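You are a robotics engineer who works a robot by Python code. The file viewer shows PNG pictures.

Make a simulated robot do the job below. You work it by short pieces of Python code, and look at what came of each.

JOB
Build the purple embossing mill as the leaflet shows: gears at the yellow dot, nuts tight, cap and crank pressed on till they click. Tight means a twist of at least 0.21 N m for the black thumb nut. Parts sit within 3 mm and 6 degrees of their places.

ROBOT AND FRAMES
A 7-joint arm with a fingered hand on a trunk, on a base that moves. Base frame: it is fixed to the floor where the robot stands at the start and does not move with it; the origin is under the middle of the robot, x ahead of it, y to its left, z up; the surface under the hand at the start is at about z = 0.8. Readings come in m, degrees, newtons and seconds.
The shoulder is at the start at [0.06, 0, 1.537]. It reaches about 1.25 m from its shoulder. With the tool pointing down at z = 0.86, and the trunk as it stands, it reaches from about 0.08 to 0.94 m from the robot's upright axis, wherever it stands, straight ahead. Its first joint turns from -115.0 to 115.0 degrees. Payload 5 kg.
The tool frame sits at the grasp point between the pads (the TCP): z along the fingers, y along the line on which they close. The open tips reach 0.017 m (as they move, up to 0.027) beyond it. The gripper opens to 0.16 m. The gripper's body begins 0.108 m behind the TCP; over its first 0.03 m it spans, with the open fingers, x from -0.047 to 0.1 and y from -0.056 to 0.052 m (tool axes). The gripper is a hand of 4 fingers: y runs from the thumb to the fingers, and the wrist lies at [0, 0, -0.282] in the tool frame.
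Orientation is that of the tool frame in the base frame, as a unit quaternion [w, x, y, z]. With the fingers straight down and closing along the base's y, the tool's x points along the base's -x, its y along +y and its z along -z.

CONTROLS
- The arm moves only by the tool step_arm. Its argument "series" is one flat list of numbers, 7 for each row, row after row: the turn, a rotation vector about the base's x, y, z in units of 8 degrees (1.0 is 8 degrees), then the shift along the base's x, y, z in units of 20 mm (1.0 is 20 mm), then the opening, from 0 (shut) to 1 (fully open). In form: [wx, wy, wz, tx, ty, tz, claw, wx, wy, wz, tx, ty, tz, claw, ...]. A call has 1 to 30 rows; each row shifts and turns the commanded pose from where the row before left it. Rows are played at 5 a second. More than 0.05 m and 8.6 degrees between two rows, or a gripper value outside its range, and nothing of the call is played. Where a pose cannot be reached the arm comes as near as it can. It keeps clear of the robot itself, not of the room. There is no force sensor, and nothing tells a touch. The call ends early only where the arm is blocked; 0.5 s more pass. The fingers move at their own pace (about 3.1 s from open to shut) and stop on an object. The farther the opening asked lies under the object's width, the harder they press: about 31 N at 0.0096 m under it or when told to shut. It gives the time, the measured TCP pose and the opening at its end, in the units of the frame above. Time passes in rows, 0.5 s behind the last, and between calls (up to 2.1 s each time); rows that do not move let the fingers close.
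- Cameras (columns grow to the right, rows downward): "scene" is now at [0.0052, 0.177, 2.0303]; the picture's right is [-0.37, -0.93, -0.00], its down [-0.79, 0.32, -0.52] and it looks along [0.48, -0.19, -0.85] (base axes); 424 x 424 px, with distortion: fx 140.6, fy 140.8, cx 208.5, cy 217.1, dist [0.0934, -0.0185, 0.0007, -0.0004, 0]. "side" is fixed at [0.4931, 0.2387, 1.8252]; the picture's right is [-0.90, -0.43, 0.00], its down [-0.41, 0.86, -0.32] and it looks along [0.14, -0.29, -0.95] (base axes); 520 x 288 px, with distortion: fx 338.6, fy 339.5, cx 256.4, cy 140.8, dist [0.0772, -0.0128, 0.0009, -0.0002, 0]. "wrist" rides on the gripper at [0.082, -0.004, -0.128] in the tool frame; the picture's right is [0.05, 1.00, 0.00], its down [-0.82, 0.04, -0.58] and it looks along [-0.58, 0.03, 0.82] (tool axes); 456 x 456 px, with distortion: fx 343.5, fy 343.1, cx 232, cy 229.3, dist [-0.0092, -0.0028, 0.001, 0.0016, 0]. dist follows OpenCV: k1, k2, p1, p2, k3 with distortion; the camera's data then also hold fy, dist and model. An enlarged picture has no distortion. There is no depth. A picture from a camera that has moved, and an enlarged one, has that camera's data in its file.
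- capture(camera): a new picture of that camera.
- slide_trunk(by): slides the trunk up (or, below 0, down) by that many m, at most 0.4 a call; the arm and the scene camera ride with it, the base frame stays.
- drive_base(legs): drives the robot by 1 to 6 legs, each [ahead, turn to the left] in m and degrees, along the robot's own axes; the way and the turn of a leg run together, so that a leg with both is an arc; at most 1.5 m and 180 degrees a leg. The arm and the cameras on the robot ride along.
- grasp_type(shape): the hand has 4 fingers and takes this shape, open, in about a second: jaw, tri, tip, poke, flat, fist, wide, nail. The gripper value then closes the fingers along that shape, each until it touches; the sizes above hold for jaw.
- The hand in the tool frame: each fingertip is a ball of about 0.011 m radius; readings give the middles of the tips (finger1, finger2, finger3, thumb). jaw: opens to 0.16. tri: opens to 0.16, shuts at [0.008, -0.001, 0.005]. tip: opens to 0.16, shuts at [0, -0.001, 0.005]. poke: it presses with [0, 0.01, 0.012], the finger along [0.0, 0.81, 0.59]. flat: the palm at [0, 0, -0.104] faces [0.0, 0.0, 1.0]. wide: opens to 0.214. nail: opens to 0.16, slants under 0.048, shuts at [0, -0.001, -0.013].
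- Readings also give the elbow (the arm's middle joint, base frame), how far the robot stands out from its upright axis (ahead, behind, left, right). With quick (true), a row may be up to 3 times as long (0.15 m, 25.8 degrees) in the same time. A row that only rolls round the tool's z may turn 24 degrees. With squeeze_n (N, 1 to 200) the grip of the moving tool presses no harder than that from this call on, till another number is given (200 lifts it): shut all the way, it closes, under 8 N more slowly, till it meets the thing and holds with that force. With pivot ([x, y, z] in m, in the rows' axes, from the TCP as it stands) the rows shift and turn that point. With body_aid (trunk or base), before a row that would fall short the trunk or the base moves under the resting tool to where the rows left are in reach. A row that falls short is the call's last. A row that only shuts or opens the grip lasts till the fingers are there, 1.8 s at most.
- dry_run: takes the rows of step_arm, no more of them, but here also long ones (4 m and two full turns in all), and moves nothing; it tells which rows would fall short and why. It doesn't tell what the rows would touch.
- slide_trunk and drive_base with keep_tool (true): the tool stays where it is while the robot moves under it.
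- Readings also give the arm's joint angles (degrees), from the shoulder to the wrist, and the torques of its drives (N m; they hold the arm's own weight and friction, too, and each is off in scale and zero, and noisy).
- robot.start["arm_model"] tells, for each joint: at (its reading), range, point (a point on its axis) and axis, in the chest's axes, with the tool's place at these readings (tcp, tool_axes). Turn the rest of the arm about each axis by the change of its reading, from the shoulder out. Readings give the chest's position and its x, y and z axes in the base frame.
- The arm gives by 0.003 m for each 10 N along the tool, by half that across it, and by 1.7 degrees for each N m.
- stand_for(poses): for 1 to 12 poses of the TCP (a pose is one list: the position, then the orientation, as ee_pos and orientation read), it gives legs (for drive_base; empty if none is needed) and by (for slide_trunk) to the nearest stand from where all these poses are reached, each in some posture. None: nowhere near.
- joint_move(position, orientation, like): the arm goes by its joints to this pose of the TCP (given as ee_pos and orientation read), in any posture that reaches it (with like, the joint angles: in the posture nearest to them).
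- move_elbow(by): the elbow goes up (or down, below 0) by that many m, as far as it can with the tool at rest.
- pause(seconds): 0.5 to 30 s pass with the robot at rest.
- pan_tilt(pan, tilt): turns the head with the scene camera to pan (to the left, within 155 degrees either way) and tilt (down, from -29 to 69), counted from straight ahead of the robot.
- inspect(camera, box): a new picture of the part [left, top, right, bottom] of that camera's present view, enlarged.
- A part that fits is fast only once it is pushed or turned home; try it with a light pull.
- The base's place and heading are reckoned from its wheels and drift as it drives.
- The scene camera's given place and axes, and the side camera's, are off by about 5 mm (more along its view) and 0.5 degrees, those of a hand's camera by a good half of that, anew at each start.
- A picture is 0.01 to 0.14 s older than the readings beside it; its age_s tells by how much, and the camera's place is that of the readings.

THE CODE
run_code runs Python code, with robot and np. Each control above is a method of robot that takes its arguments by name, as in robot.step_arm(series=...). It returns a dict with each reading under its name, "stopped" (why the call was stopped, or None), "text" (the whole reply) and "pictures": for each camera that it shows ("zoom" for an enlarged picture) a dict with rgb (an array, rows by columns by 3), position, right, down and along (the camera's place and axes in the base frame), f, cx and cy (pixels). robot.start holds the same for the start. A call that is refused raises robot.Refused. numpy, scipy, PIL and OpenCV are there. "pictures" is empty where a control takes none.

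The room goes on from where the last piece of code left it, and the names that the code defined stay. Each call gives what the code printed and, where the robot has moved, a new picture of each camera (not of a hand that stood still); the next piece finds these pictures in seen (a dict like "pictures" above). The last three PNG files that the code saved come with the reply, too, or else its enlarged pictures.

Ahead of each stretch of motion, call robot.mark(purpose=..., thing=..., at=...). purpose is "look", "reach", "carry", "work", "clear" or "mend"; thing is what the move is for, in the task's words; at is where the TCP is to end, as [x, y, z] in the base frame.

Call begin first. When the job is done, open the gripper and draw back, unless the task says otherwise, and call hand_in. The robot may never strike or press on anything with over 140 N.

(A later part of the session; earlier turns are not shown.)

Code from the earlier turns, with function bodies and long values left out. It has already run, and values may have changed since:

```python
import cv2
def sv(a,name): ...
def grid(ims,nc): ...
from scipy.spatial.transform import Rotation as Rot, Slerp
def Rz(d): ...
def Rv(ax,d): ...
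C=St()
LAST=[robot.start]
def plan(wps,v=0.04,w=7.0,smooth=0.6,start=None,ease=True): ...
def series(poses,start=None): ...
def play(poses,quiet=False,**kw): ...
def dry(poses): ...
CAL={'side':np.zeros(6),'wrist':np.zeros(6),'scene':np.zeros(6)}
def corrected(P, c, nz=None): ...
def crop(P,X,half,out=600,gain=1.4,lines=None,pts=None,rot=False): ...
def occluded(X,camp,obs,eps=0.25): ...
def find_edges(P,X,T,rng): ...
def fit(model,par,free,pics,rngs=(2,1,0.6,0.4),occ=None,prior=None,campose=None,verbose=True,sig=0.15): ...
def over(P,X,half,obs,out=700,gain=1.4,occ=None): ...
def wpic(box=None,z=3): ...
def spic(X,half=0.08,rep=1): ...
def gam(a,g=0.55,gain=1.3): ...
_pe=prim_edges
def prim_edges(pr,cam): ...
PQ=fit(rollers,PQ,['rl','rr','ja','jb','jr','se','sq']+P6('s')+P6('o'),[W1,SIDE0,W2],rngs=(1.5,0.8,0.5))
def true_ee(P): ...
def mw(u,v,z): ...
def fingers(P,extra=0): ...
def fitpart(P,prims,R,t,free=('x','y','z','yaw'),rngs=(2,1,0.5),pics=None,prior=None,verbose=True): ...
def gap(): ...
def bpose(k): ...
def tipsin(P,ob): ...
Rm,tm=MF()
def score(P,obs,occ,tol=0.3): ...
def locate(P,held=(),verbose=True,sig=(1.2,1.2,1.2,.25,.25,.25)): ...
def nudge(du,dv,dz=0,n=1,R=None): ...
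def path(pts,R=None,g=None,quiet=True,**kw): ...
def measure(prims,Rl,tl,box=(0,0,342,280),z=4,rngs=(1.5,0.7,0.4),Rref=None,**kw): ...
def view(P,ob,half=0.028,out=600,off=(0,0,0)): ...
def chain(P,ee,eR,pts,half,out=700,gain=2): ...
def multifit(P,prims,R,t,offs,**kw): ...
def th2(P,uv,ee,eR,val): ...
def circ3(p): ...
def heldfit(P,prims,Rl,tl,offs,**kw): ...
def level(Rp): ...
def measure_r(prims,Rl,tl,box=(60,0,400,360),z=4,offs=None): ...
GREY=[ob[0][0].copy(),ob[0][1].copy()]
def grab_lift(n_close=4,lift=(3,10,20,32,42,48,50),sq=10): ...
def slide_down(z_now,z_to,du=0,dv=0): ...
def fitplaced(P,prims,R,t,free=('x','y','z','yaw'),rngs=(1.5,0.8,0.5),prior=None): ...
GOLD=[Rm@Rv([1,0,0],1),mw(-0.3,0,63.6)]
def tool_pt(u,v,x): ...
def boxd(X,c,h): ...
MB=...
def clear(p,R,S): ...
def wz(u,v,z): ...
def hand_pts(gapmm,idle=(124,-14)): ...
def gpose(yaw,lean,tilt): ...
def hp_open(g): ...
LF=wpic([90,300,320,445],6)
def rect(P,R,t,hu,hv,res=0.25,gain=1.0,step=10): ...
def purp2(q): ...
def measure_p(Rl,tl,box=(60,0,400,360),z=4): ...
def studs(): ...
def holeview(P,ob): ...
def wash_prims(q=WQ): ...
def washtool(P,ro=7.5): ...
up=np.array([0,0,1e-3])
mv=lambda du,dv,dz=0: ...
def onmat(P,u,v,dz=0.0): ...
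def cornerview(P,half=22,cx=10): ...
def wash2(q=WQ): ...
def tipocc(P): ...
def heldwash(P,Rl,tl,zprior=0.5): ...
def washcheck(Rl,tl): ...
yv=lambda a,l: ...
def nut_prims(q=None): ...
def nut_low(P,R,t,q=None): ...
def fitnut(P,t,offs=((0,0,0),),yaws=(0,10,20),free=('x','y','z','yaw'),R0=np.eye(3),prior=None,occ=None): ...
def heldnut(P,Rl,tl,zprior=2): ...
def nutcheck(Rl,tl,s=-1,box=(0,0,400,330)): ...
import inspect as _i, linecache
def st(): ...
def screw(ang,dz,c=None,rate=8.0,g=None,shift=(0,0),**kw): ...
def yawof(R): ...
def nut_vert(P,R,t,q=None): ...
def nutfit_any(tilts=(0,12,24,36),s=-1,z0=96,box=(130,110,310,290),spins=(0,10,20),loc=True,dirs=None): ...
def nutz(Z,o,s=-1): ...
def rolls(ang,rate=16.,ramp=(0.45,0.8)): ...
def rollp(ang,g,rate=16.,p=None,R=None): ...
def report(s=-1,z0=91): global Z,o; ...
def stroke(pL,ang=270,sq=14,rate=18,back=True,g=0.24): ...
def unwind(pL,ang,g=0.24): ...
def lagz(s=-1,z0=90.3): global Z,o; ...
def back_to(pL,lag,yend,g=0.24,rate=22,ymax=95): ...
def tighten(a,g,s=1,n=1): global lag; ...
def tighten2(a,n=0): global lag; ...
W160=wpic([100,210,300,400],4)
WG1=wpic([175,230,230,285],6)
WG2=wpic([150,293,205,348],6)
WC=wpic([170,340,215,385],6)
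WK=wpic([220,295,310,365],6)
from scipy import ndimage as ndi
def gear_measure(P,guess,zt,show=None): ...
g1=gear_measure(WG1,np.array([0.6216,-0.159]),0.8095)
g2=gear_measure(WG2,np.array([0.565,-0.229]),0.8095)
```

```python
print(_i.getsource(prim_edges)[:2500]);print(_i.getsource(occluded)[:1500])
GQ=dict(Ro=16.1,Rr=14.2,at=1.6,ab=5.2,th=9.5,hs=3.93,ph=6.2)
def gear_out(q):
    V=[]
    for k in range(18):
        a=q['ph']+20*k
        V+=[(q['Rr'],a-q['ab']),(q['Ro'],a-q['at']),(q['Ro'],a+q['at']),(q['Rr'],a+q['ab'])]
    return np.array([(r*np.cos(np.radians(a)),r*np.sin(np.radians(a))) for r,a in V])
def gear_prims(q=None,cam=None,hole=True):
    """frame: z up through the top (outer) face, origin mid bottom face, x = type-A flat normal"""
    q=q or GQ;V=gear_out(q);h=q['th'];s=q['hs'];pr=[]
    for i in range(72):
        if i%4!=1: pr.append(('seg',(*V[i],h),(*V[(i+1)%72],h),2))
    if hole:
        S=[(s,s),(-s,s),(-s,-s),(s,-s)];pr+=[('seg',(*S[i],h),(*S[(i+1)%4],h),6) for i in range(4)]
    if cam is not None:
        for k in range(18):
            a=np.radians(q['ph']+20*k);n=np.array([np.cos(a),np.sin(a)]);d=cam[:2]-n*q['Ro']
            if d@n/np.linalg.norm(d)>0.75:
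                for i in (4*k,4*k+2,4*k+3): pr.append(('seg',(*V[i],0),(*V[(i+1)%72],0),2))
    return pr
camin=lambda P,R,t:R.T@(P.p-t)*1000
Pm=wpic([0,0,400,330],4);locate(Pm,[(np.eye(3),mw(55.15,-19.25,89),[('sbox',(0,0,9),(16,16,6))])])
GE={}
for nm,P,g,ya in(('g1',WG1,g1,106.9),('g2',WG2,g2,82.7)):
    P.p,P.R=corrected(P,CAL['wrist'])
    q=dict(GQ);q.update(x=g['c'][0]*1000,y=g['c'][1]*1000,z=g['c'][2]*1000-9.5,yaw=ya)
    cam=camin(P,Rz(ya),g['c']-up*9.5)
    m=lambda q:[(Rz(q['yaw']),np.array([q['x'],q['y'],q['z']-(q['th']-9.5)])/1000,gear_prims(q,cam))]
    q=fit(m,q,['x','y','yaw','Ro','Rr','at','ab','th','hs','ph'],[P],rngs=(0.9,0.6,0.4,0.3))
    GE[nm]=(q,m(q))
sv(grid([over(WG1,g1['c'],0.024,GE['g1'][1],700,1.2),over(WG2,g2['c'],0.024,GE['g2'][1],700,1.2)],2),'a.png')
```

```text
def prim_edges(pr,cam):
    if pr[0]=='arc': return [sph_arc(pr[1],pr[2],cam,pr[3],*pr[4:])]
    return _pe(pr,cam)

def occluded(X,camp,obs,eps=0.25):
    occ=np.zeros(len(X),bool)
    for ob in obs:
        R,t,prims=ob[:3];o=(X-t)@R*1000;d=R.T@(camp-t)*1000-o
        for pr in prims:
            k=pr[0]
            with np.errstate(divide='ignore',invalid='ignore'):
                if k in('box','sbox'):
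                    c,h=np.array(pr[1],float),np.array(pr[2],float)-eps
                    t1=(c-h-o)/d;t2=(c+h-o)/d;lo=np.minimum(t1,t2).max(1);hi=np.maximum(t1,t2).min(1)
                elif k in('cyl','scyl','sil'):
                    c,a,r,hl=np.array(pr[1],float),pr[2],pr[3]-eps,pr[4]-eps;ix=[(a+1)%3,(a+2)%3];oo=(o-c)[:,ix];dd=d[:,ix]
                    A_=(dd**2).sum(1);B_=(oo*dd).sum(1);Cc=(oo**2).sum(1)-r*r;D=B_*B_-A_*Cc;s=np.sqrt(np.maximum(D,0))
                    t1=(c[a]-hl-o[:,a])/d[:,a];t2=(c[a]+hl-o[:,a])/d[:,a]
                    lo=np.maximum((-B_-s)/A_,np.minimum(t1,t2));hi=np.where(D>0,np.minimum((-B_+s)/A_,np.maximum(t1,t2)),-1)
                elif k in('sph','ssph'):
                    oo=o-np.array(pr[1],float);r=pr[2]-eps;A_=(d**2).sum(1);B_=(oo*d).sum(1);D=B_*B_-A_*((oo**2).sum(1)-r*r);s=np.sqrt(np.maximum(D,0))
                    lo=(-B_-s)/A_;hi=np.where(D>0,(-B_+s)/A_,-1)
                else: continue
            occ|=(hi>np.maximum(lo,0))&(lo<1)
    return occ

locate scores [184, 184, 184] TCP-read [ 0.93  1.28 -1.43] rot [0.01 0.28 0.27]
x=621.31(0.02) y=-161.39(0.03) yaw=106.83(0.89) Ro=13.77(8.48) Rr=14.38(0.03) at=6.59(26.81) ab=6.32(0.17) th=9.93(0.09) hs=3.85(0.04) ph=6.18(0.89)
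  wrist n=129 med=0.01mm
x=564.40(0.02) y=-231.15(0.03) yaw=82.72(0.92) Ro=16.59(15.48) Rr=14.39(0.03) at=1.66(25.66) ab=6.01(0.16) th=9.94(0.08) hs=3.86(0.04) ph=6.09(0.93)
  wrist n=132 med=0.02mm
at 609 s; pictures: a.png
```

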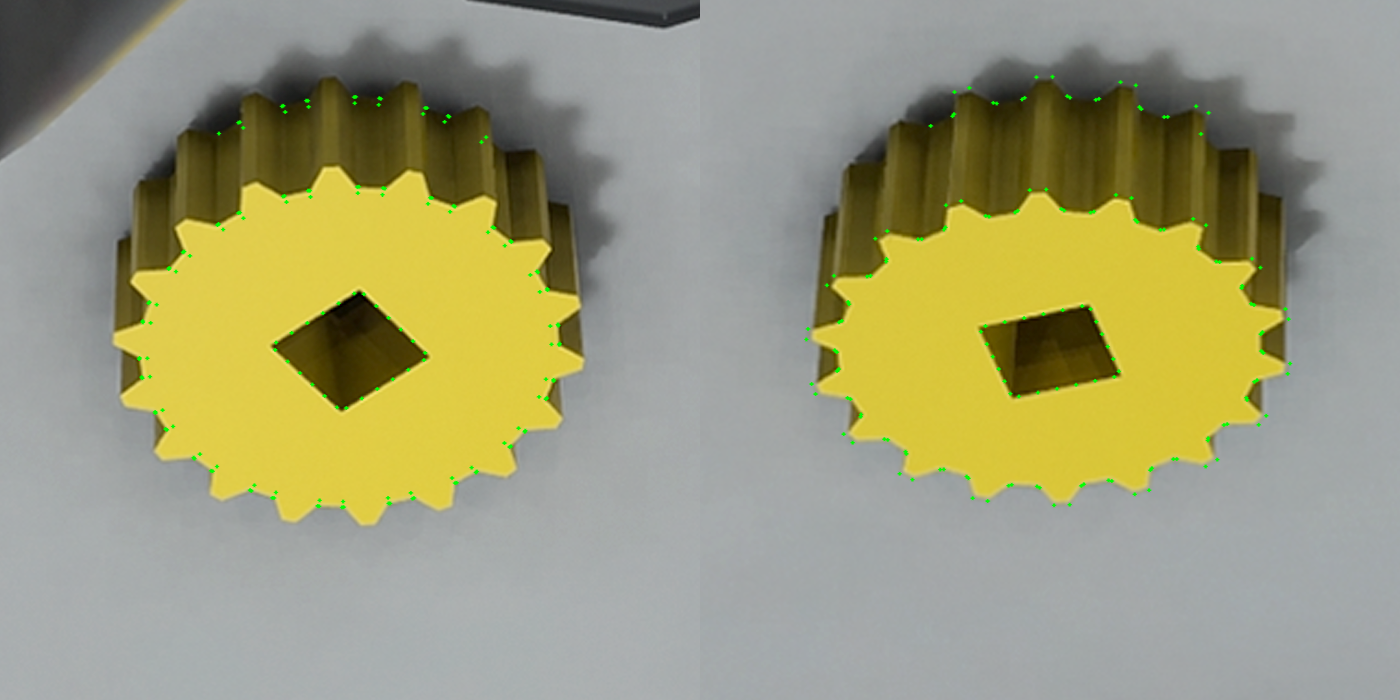

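```python
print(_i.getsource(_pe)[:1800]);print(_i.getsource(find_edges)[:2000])
def sg(a,b,f=0.35):
    a,b=np.array(a,float),np.array(b,float);return ('seg',a+(b-a)*f,b-(b-a)*f,2)
def gear_prims(q=None,cam=None,hole=True):
    q=q or GQ;V=gear_out(q);h=q['th'];s=q['hs'];pr=[]
    for i in range(72): pr.append(sg((*V[i],h),(*V[(i+1)%72],h),0.42 if i%4==1 else 0.3))
    if hole:
        S=[(s,s),(-s,s),(-s,-s),(s,-s)];pr+=[('seg',(*S[i],h),(*S[(i+1)%4],h),6) for i in range(4)]
    if cam is not None:
        for k in range(18):
            a=np.radians(GQ['ph']+20*k);n=np.array([np.cos(a),np.sin(a)]);d=cam[:2]-n*16
            if d@n/np.linalg.norm(d)>0.75:
                for i in range(4*k,4*k+4): pr.append(sg((*V[i],0),(*V[(i+1)%72],0),0.42 if i%4==1 else 0.3))
    return pr
GQ.update(Rr=14.35,ab=6.0,th=10.0,hs=3.86,ph=6.1)
for nm,P,g,ya in(('g1',WG1,g1,106.9),('g2',WG2,g2,82.7)):
    q=dict(GQ);q.update(x=g['c'][0]*1000,y=g['c'][1]*1000,z=g['c'][2]*1000,yaw=ya)
    cam=camin(P,Rz(ya),g['c']-up*10)
    m=lambda q:[(Rz(q['yaw']),np.array([q['x'],q['y'],q['z']-q['th']])/1000,gear_prims(q,cam))]
    q=fit(m,q,['x','y','yaw','Ro','Rr','at','ab','th','hs','ph'],[P],rngs=(0.6,0.4,0.3))
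    GE[nm]=(q,m(q))
sv(grid([over(WG1,g1['c'],0.024,GE['g1'][1],700,1.2),over(WG2,g2['c'],0.024,GE['g2'][1],700,1.2)],2),'a.png')
```

```text
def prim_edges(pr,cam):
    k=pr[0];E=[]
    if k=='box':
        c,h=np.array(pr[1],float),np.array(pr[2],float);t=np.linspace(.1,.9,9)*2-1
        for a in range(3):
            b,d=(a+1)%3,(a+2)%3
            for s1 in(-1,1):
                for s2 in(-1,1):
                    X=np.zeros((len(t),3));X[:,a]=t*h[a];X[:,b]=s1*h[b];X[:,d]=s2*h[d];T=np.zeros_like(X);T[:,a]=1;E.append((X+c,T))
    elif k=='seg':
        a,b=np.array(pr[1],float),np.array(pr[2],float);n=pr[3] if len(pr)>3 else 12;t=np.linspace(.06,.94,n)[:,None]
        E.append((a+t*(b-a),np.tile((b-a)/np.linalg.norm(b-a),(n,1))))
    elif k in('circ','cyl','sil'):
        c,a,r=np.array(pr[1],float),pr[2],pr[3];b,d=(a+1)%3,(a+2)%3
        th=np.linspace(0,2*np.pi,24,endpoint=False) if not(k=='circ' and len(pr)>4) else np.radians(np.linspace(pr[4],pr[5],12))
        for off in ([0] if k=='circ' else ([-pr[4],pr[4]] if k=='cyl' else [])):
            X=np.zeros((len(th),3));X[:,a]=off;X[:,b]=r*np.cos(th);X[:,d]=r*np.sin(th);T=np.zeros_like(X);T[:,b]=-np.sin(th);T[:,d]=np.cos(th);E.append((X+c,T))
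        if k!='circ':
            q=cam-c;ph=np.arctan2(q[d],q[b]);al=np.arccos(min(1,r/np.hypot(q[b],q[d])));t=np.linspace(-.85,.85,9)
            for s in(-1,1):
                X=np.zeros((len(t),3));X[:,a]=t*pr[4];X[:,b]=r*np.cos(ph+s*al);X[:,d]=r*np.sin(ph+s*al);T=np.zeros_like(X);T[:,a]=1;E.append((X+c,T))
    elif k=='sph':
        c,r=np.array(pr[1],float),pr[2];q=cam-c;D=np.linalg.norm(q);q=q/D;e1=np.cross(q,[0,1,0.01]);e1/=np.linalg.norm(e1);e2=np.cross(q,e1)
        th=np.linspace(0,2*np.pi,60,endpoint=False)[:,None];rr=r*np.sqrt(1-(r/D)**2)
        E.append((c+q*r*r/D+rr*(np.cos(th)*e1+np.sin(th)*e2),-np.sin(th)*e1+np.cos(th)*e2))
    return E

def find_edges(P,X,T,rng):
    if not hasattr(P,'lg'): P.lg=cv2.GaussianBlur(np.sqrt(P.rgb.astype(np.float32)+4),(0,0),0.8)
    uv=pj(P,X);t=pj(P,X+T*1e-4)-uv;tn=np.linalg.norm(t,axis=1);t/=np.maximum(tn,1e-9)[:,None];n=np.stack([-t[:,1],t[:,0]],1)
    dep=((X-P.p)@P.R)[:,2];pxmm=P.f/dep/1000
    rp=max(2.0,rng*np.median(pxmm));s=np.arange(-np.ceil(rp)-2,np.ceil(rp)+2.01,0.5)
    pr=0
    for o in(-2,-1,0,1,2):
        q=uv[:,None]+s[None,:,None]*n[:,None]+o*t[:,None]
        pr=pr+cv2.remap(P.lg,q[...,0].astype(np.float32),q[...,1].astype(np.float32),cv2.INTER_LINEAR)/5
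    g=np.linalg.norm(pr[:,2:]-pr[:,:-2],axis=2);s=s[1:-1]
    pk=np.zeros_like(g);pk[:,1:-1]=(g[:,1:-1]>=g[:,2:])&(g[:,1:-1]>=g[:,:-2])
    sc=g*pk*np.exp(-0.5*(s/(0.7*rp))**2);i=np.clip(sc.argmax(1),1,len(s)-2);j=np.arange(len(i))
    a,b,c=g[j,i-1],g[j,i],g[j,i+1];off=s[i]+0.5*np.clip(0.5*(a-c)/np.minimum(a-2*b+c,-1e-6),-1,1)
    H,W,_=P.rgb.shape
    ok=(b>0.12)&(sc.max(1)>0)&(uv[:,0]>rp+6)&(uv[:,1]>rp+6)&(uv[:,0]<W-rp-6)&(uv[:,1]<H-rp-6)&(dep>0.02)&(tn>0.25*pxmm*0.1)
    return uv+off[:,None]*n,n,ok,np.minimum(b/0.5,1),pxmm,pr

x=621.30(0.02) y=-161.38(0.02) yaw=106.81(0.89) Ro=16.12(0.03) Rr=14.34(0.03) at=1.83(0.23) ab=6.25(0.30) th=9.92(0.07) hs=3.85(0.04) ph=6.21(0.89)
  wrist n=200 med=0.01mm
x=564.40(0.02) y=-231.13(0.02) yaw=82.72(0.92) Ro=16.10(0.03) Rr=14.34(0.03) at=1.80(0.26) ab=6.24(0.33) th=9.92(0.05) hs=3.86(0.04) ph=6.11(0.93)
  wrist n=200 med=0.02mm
at 609 s; pictures: a.png
```

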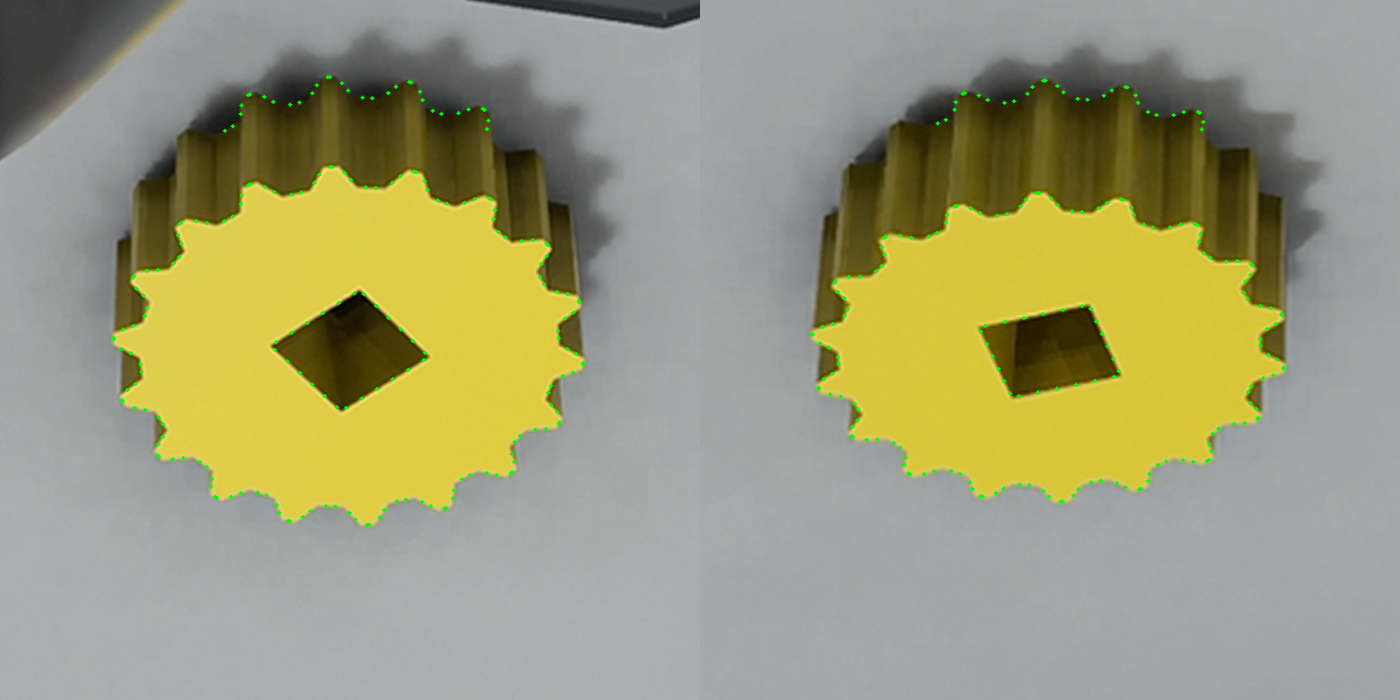

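```python
GQ.update(Ro=16.15,Rr=14.38,at=1.8,ab=6.2,th=10.0,hs=3.87,ph=6.15)
MB.append(((55.15,-19.25,96),(14,14,7)));MB.append(((77,0,32.5),(11,4.5,4.5)));MB.append(((77,0,63.6),(11,4.5,4.5)))
def body_pts():
    S=[(x,y,z,20) for x in(-27,10,45,80) for y in(-36,0,32) for z in(-128,-150)]
    S+=[(0,0,z,52) for z in(-190,-230,-282)]
    return np.array(S,float)
def allpts(gp,idle=(124,-14)): return np.vstack([hand_pts(gp,idle),body_pts()])
def clr(ps,gp=36,idle=(124,-14),skip=0):
    a=[clear(p,R,allpts(gp,idle)[skip:]) for p,R,g in ps];print('mill',[round(x[0]) for x in a]);print('table',[round(x[1]) for x in a])
def pinch_pose(c,ang,hf,lean=30,tilt=0.3,h=27):
    """c: part centre (xy), ang: pinch direction thumb->finger (deg), hf: world z of the finger ball's centre"""
    f=np.array([0,h-1,6.]);t=np.array([0,-h-1,4.]);yaw=ang-90
    for i in range(3):
        R=gpose(yaw,lean,tilt);d=R@(f-t);yaw+=(ang-np.degrees(np.arctan2(d[1],d[0]))+180)%360-180
    R=gpose(yaw,lean,tilt);mid=R@((f+t)/2+[0,0.75,0])/1000
    p=np.r_[np.array(c[:2])-mid[:2],hf-(R@f)[2]/1000];return p,R
G1=np.array([0.6211,-0.1618,0.7983]);G2=np.array([0.5640,-0.2318,0.7983])
pg,Rg=pinch_pose(G1,106.8-3.85,0.7983+0.0122);print(pg,yawof(Rg),Rg[:,0],Rg[:,2])
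def ins_R(roll,alpha=30): return Rv(Rm[:,0],roll)@gpose(-99.75,-(90-alpha),0)
print(np.round(Rm.T@ins_R(0),2))
p0=C.p+up*1
ps=plan([(p0+up*26,gpose(-108,0,4),0.26,0.014),(mw(120,-45,125),gpose(-55,10,2),0.27),(pg+up*70+mv(8,-8),gpose(5,27,0.5),0.27),(pg+up*28,Rg,0.26,0.014)],v=0.025,w=8,start=(p0,C.R,0.25))
clr(ps,42);dry(ps);clr([(pg,Rg,0)],42);clr([(pg+up*20,Rg,0)],28,(95,5))
tests=[(pg+up*28,Rg,0.2),(pg,Rg,0.2),(pg+up*80,Rg,0.2),(mw(130,0,60),ins_R(23),0.2),(mw(100,0,35),ins_R(23),0.2),(mw(82,0,35),ins_R(23),0.2),(mw(82,0,35),ins_R(-4),0.2),(mw(82,0,66),ins_R(-4),0.2)]
print(robot.dry_run(series=series(tests))['text'][:600]);clr(tests[3:],28,(95,5));clr(tests[3:],40)
```

```text
[ 0.61861934 -0.1621847   0.81555995] 13.837544360513462 [-0.84089525 -0.20712804 -0.49999315] [ 0.48402735  0.12545153 -0.86601353]
[[-0.5  -0.   -0.87]
 [-0.    1.    0.  ]
 [ 0.87  0.   -0.5 ]]
mill [8, 15, 20, 18, 15, 14, 15, 18, 21, 22, 22, 20, 15, 11, 5, 6, 21, 31, 26, 19, 17, 17]
table [144, 155, 159, 158, 156, 153, 150, 146, 142, 137, 130, 123, 116, 107, 99, 89, 79, 66, 53, 40, 33, 32]
22 rows: every row is in reach
mill [17]
table [4]
mill [21]
table [7]
every row is in reach
fingertips at the last pose, as now bent (base frame): [[0.785, -0.081, 0.893], [0.707, -0.081, 0.872], [0.776, -0.11, 0.841], [0.665, -0.076, 0.876]]
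mill [31, 9, 1, 2, 2]
table [74, 49, 49, 3, 34]
mill [34, 11, 4, 4, 4]
table [77, 52, 52, 10, 41]
at 609 s; pictures: scene, wrist, side
```

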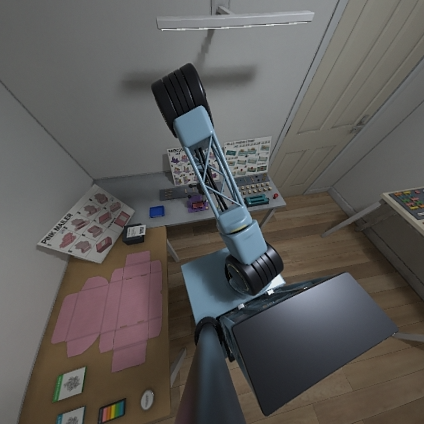

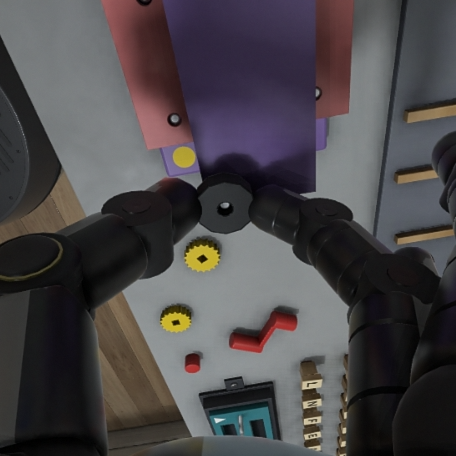

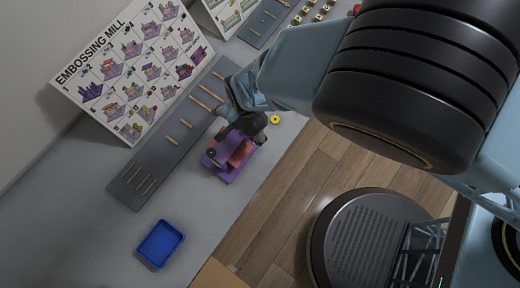

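```python
robot.mark(purpose='clear',thing='second black thumb nut',at=[float(x) for x in C.p+up*26])
play([(C.p+up*0.3,C.R,0.25),(p0,C.R,0.25)],quiet=True);print(gap());assert gap()>32
robot.mark(purpose='reach',thing='first yellow gear',at=[float(x) for x in pg])
ps=plan([(p0+up*27,gpose(-108,0,4),0.26,0.014),(mw(128,-48,138),gpose(-52,10,2),0.27),(pg+up*92+mv(6,-6),gpose(8,27,0.5),0.27),(pg+up*28,Rg,0.26,0.018)],v=0.025,w=8)
clr(ps,42);dry(ps)
if min(clear(p,R,allpts(42))[0] for p,R,g in ps[2:])>=12:
    play(ps,quiet=True);st()
    def gearfit(P,R,t,free=('x','y','z','yaw'),prior=None,offs=((0,0,0),),verbose=True):
        res=[]
        for d in offs:
            tt=t+np.array(d)/1000
            q=fitpart(P,gear_prims(cam=camin(P,R,tt)),R,tt,free=free,rngs=(1.5,0.8,0.5,0.3),prior=prior,verbose=False);res.append((score(P,q,fingers(P,0)),q))
        res.sort(key=lambda a:-a[0]);q=res[0][1]
        if verbose:print([round(a[0]) for a in res[:6]],np.round(q[0][1],4),'yaw',round((yawof(q[0][0])+180)%360,2))
        return q
    W161=wpic([160,120,300,260],5)
    offs=[(a,b,c) for a in(-3,0,3) for b in(-2,0,2) for c in (0,)]
    ob=gearfit(W161,Rz(106.8),G1,offs=offs,prior={'z':2.0});tipsin(W161,[(Rz(102.95),ob[0][1])])
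    sv(over(W161,ob[0][1]+up*8,0.028,ob,700,1.3),'a.png')
```

```text
39.5
mill [8, 15, 22, 22, 21, 22, 24, 28, 32, 35, 36, 33, 27, 30, 27, 23, 28, 34, 36, 33, 21, 17, 17]
table [144, 155, 161, 162, 162, 161, 159, 158, 155, 152, 148, 142, 136, 129, 122, 114, 105, 93, 77, 59, 42, 33, 32]
23 rows: every row is in reach
t 616.2 cmd [173.6 -53.2  31.4] err [ 0.9 -0.1 -2.3] rot [ 0.   0.2 -0.2] gap 42.3 tau [0.73, -35.58, 2.64, -2.72, -0.11, -0.88, 0.35] None
[191, 140, 65, 50, 48, 33] [ 0.6205 -0.1589  0.7992] yaw 106.93
tips in part frame [array([27.6,  0.5, 35.6]), array([-38.7,   0.3,  36.9])]
at 616 s; pictures: scene, wrist, side, a.png
```

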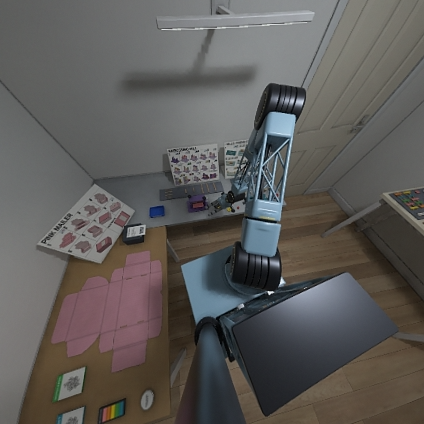

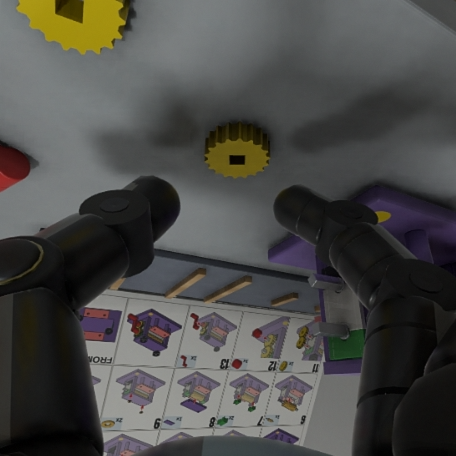

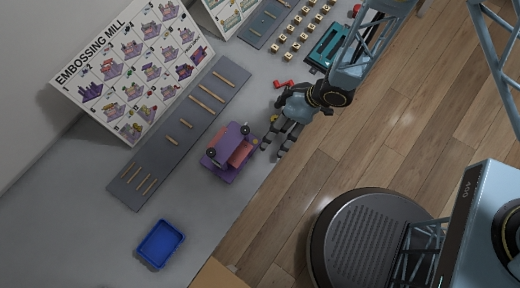

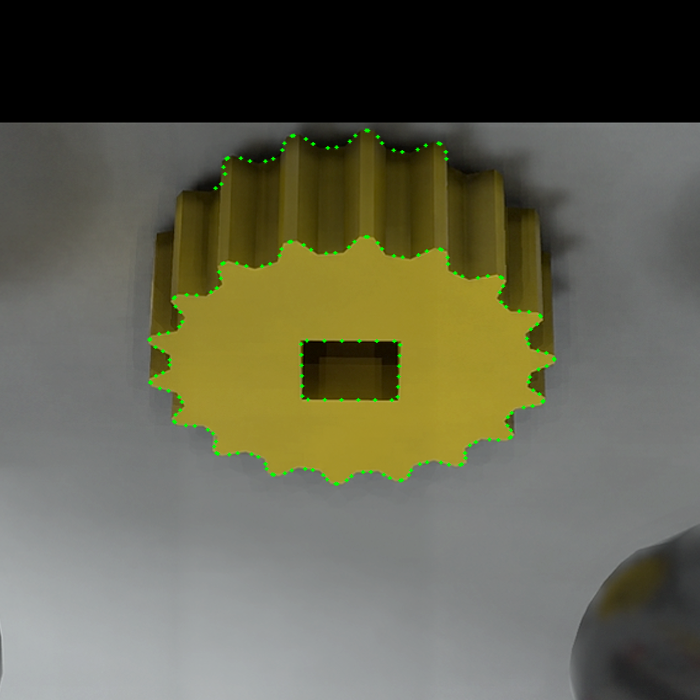

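```python
WS=wpic([290,250,370,350],5);LF2=wpic([60,285,330,370],5)
sv(gam(cv2.resize(WS.rgb,None,fx=1.6,fy=1.6,interpolation=cv2.INTER_CUBIC),0.7),'a.png')
La=wpic([120,298,190,362],6);Lb=wpic([180,300,250,364],6);Lc=wpic([60,292,130,356],6)
sv(np.hstack([gam(cv2.resize(x.rgb,(600,550),interpolation=cv2.INTER_CUBIC),0.7)[::-1,::-1] for x in (Lb,La,Lc)]),'b.png')
print(GREY,GOLD)
```

```text
[array([[-0.17353183,  0.87479267, -0.45235439],
       [-0.98482823, -0.15425507,  0.07949043],
       [-0.00024031,  0.45928549,  0.88828868]]), array([ 0.6999833 , -0.00030589,  0.84473914])] [array([[-0.1693904 ,  0.98541169, -0.01645268],
       [-0.985549  , -0.16937086,  0.00258399],
       [-0.00024031,  0.01665262,  0.99986131]]), array([0.70054821, 0.00013703, 0.87571549])]
at 616 s; pictures: a.png, b.png
```

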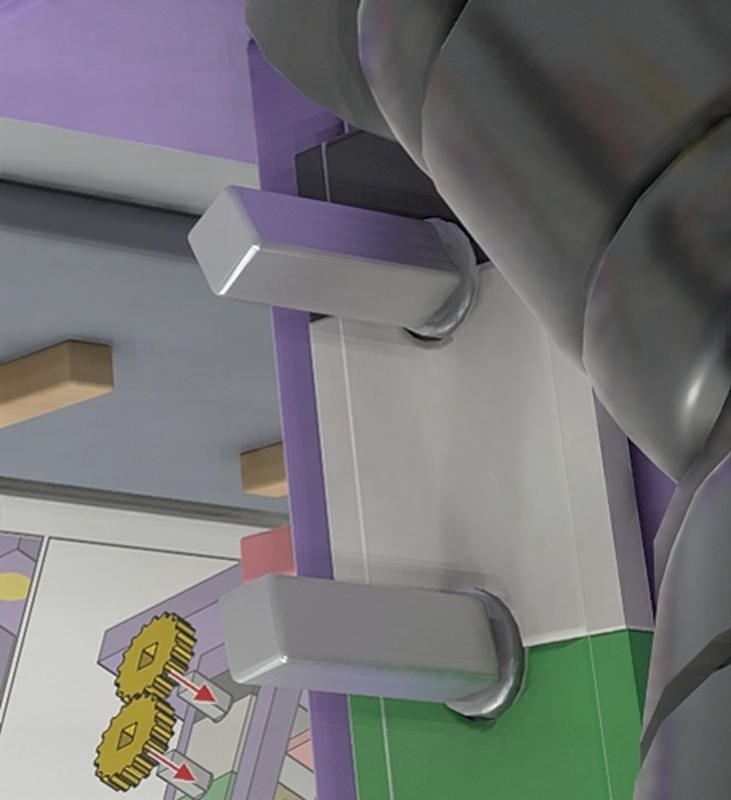

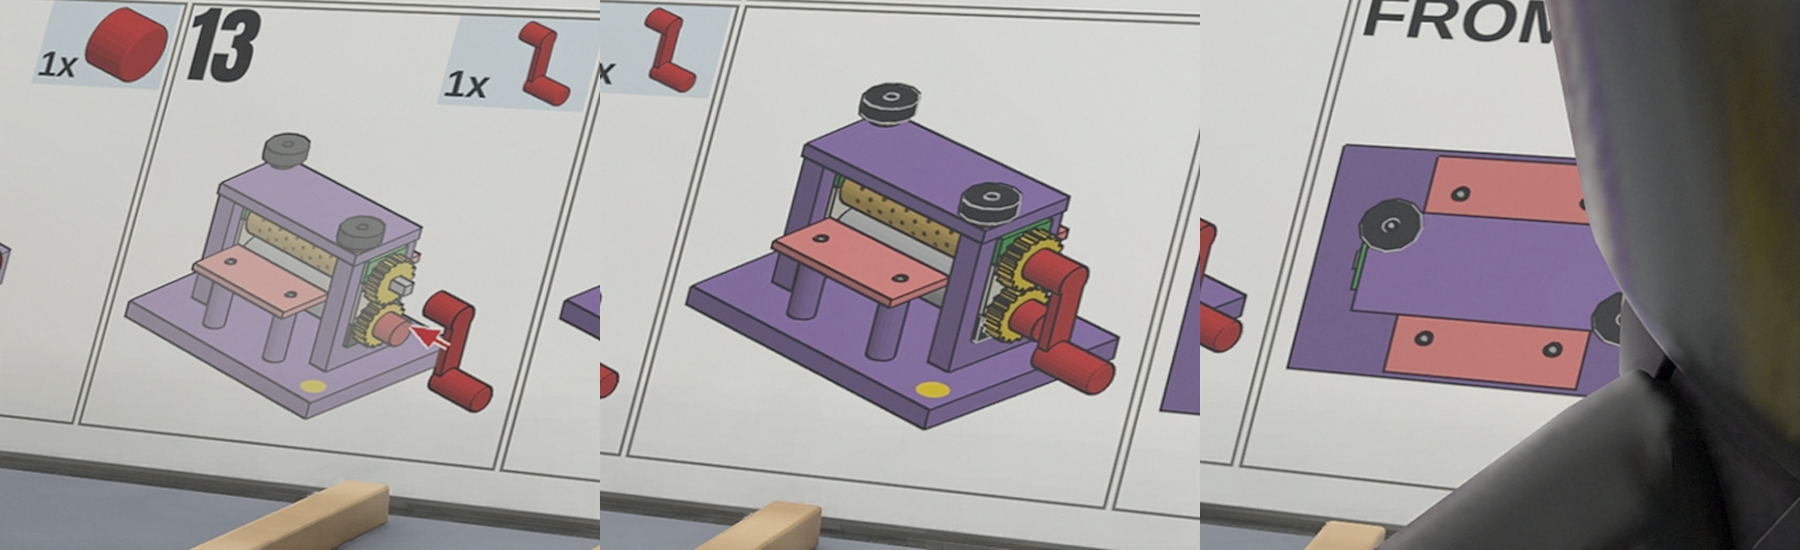

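```python
Pm=wpic([256,170,456,400],4);locate(Pm)
WS.p,WS.R=Pm.p.copy(),Pm.R.copy()
Rx=lambda a:Rot.from_rotvec([a,0,0],degrees=True).as_matrix()
SH=dict(r1=27.,r2=1.,e1=88.,e2=88.,j1=67.,j2=67.,v1=0.,v2=0.,z1=32.5,z2=63.6,s=3.5,jr=5.0)
def shafts(q):
    out=[]
    for k in '12':
        L=(q['e'+k]-q['j'+k])/2
        out.append((Rm@Rx(q['r'+k]),mw(0,q['v'+k],q['z'+k]),[('box',(q['j'+k]+L,0,0),(L,q['s'],q['s'])),('circ',(q['j'+k],0,0),0,q['jr'])]))
    return out
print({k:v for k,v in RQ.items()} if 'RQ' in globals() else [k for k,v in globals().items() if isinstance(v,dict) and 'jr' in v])
q=fit(shafts,SH,['r1','r2','e1','e2','j1','j2','z1','z2','s','jr'],[WS],rngs=(1.2,0.8,0.5,0.35),occ=fingers(WS,0))
sv(gam(over(WS,mw(76,0,48),0.03,shafts(q),800,1.3),0.7),'a.png')
```

```text
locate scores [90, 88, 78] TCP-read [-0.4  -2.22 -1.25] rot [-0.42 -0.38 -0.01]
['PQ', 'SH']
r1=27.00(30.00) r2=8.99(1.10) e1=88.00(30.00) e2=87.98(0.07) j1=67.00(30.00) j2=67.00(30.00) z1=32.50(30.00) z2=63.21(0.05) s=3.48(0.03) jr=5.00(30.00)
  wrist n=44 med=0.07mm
at 616 s; pictures: a.png
```

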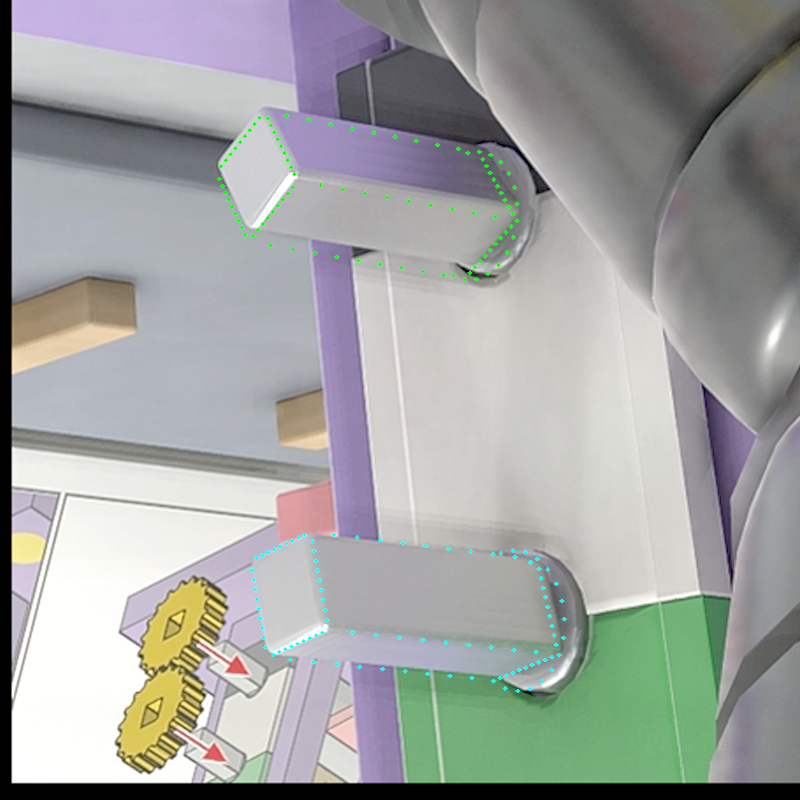

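```python
print({k:round(PQ[k],2) for k in('rl','rr','ja','jb','jr','se','sq')})
def shafts(q):
    out=[]
    for k in '12':
        L=(q['e'+k]-q['j'+k])/2
        out.append((Rm@Rx(q['r'+k]),mw(0,q['v'+k],q['z'+k]),[('box',(q['j'+k]+L,0,0),(L,q['s'],q['s'])),('circ',(q['j'+k],0,0),0,q['jr'])]))
    return out
for r1,r2 in((27,1),(32,8),(22,12)):
    q0=dict(SH);q0.update(r1=r1,r2=r2,z1=32.1,z2=63.2,j1=66.3,j2=66.3)
    q=fit(shafts,q0,['r1','r2','e1','e2','j1','j2','z1','z2','s'],[WS],rngs=(1.0,0.7,0.5,0.3))
sv(gam(over(WS,mw(76,0,48),0.026,shafts(q),900,1.3),0.7),'a.png')
```

```text
{'rl': np.float64(43.9), 'rr': np.float64(14.89), 'ja': np.float64(65.6), 'jb': np.float64(67.13), 'jr': np.float64(4.97), 'se': np.float64(87.81), 'sq': np.float64(3.32)}
r1=31.35(0.64) r2=8.18(0.59) e1=87.86(0.06) e2=88.05(0.06) j1=66.08(0.06) j2=65.53(0.07) z1=31.65(0.03) z2=63.12(0.03) s=3.37(0.02)
  wrist n=196 med=0.07mm
r1=31.13(0.62) r2=8.34(0.59) e1=87.94(0.05) e2=88.05(0.06) j1=66.04(0.06) j2=65.54(0.07) z1=31.63(0.03) z2=63.12(0.03) s=3.36(0.02)
  wrist n=196 med=0.07mm
r1=31.34(0.64) r2=8.20(0.60) e1=87.86(0.06) e2=88.05(0.06) j1=66.07(0.06) j2=66.29(0.06) z1=31.65(0.03) z2=63.10(0.03) s=3.37(0.02)
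  wrist n=195 med=0.07mm
at 616 s; pictures: a.png
```

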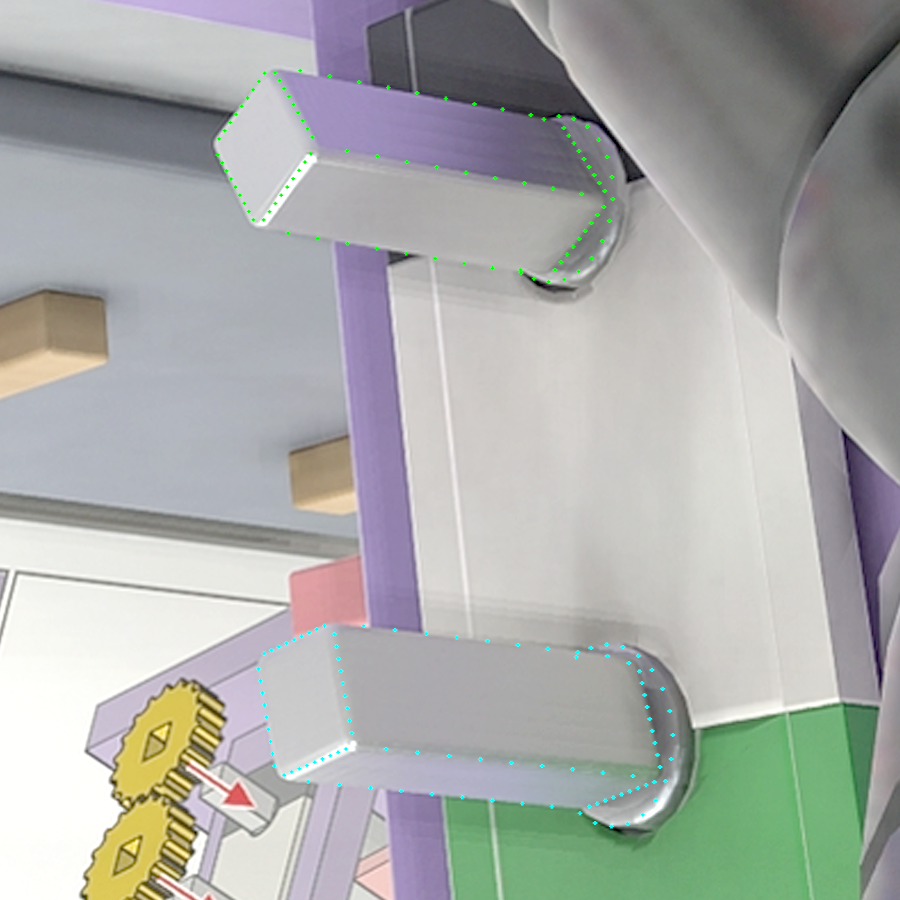

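```python
SH.update(r1=31.3,r2=8.2,e1=87.9,e2=88.05,j1=66.05,j2=66.0,s=3.4,z1=32.1,z2=63.5)
eR,ee=true_ee(W161);off=C.p-ee
pg,Rg=pinch_pose(ob[0][1],106.9-3.85,ob[0][1][2]+0.0122);pg=pg+off
print(np.round((pg-C.p)*1000,1))
play(plan([(pg+up*10,Rg,0.245),(pg,Rg,0.24,0.005)],v=0.008),quiet=True);st();print(LAST[0]['fingertips'])
W162=wpic([165,145,295,255],5)
ob=gearfit(W162,ob[0][0],ob[0][1],offs=[(a,0,c) for a in(-1.5,0,1.5) for c in (0,)],prior={'z':2.0});tipsin(W162,[(Rz(102.95),ob[0][1])])
sv(over(W162,ob[0][1]+up*8,0.028,ob,700,1.5),'a.png')
```

```text
[ -0.2   5.2 -24. ]
t 617.5 cmd [168.5 -54.3   7.5] err [ 2.4 -0.2  0.3] rot [ 0.  -0.  -0.2] gap 37.4 tau [0.47, -32.72, 1.65, -2.12, 0.03, -0.34, 0.34] None
[[0.0297, 0.1251, -0.0147], [0.0008, 0.0296, 0.0063], [-0.0306, 0.1224, -0.0118], [0.0003, -0.0318, 0.0037]]
[191, 58, 38] [ 0.6232 -0.1592  0.7999] yaw 106.96
tips in part frame [array([29.1,  1.7, 14.7]), array([-32.3,   1.7,  16.9])]
at 618 s; pictures: scene, wrist, side, a.png
```

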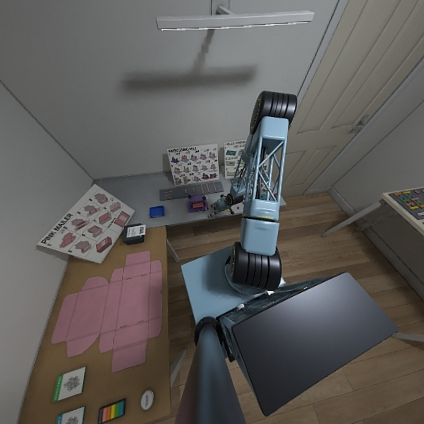

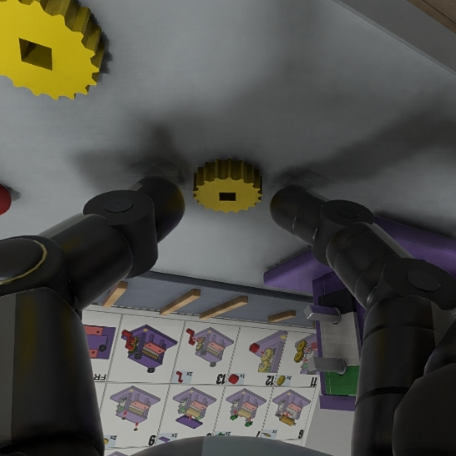

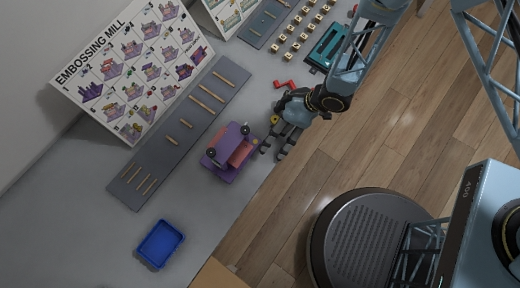

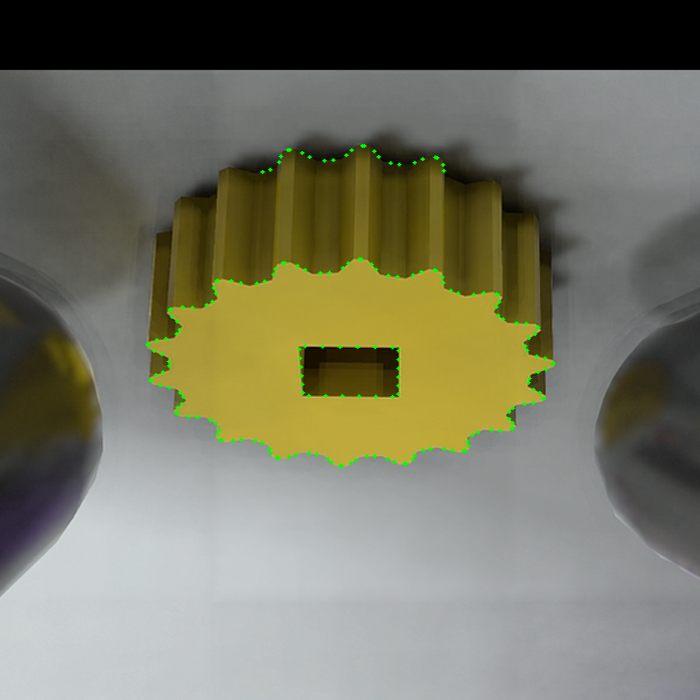

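```python
AM=robot.start['arm_model'];print(AM if len(str(AM))<2500 else str(AM)[:2500])
Zf=wpic([120,150,200,230],6);Zg=wpic([255,155,335,235],6)
sv(np.hstack([gam(cv2.resize(x.rgb,(700,700),interpolation=cv2.INTER_CUBIC),0.5) for x in (Zf,Zg)]),'a.png')
SD=spic(G1+up*10,0.05);sv(gam(crop(SD,G1+up*10,0.06,700,1.5),0.7),'b.png')
```

```text
{'at': [52.62, 46.6, 8.45, 118.61, -22.4, 16.27, -115.2], 'range': [[-112.0, 112.0], [-18.0, 155.0], [-147.0, 147.0], [2.0, 147.0], [-164.0, 164.0], [-115.0, 115.0], [-172.0, 172.0]], 'point': [[0.0599, 0.0002, -0.0999], [0.0599, 0.0002, 0.0001], [0.126, -0.0863, 0.103], [0.303, -0.3075, 0.312], [0.368, -0.3563, 0.1817], [0.4474, -0.3937, -0.1191], [0.4474, -0.3938, -0.1891]], 'axis': [[0.0001, -0.0001, -1.0], [0.7946, 0.6071, 0.0], [0.4411, -0.5773, 0.6871], [0.7248, 0.6807, 0.1067], [0.2535, -0.1194, -0.9599], [0.4259, 0.9048, -0.0001], [0.0, -0.0001, -1.0]], 'slides': [False, False, False, False, False, False, False], 'tcp': [0.4474, -0.3938, -0.4008], 'tool_axes': [[-1.0, 0.0001, 0.0], [0.0001, 1.0, -0.0001], [0.0, -0.0001, -1.0]]}
at 618 s; pictures: a.png, b.png
```

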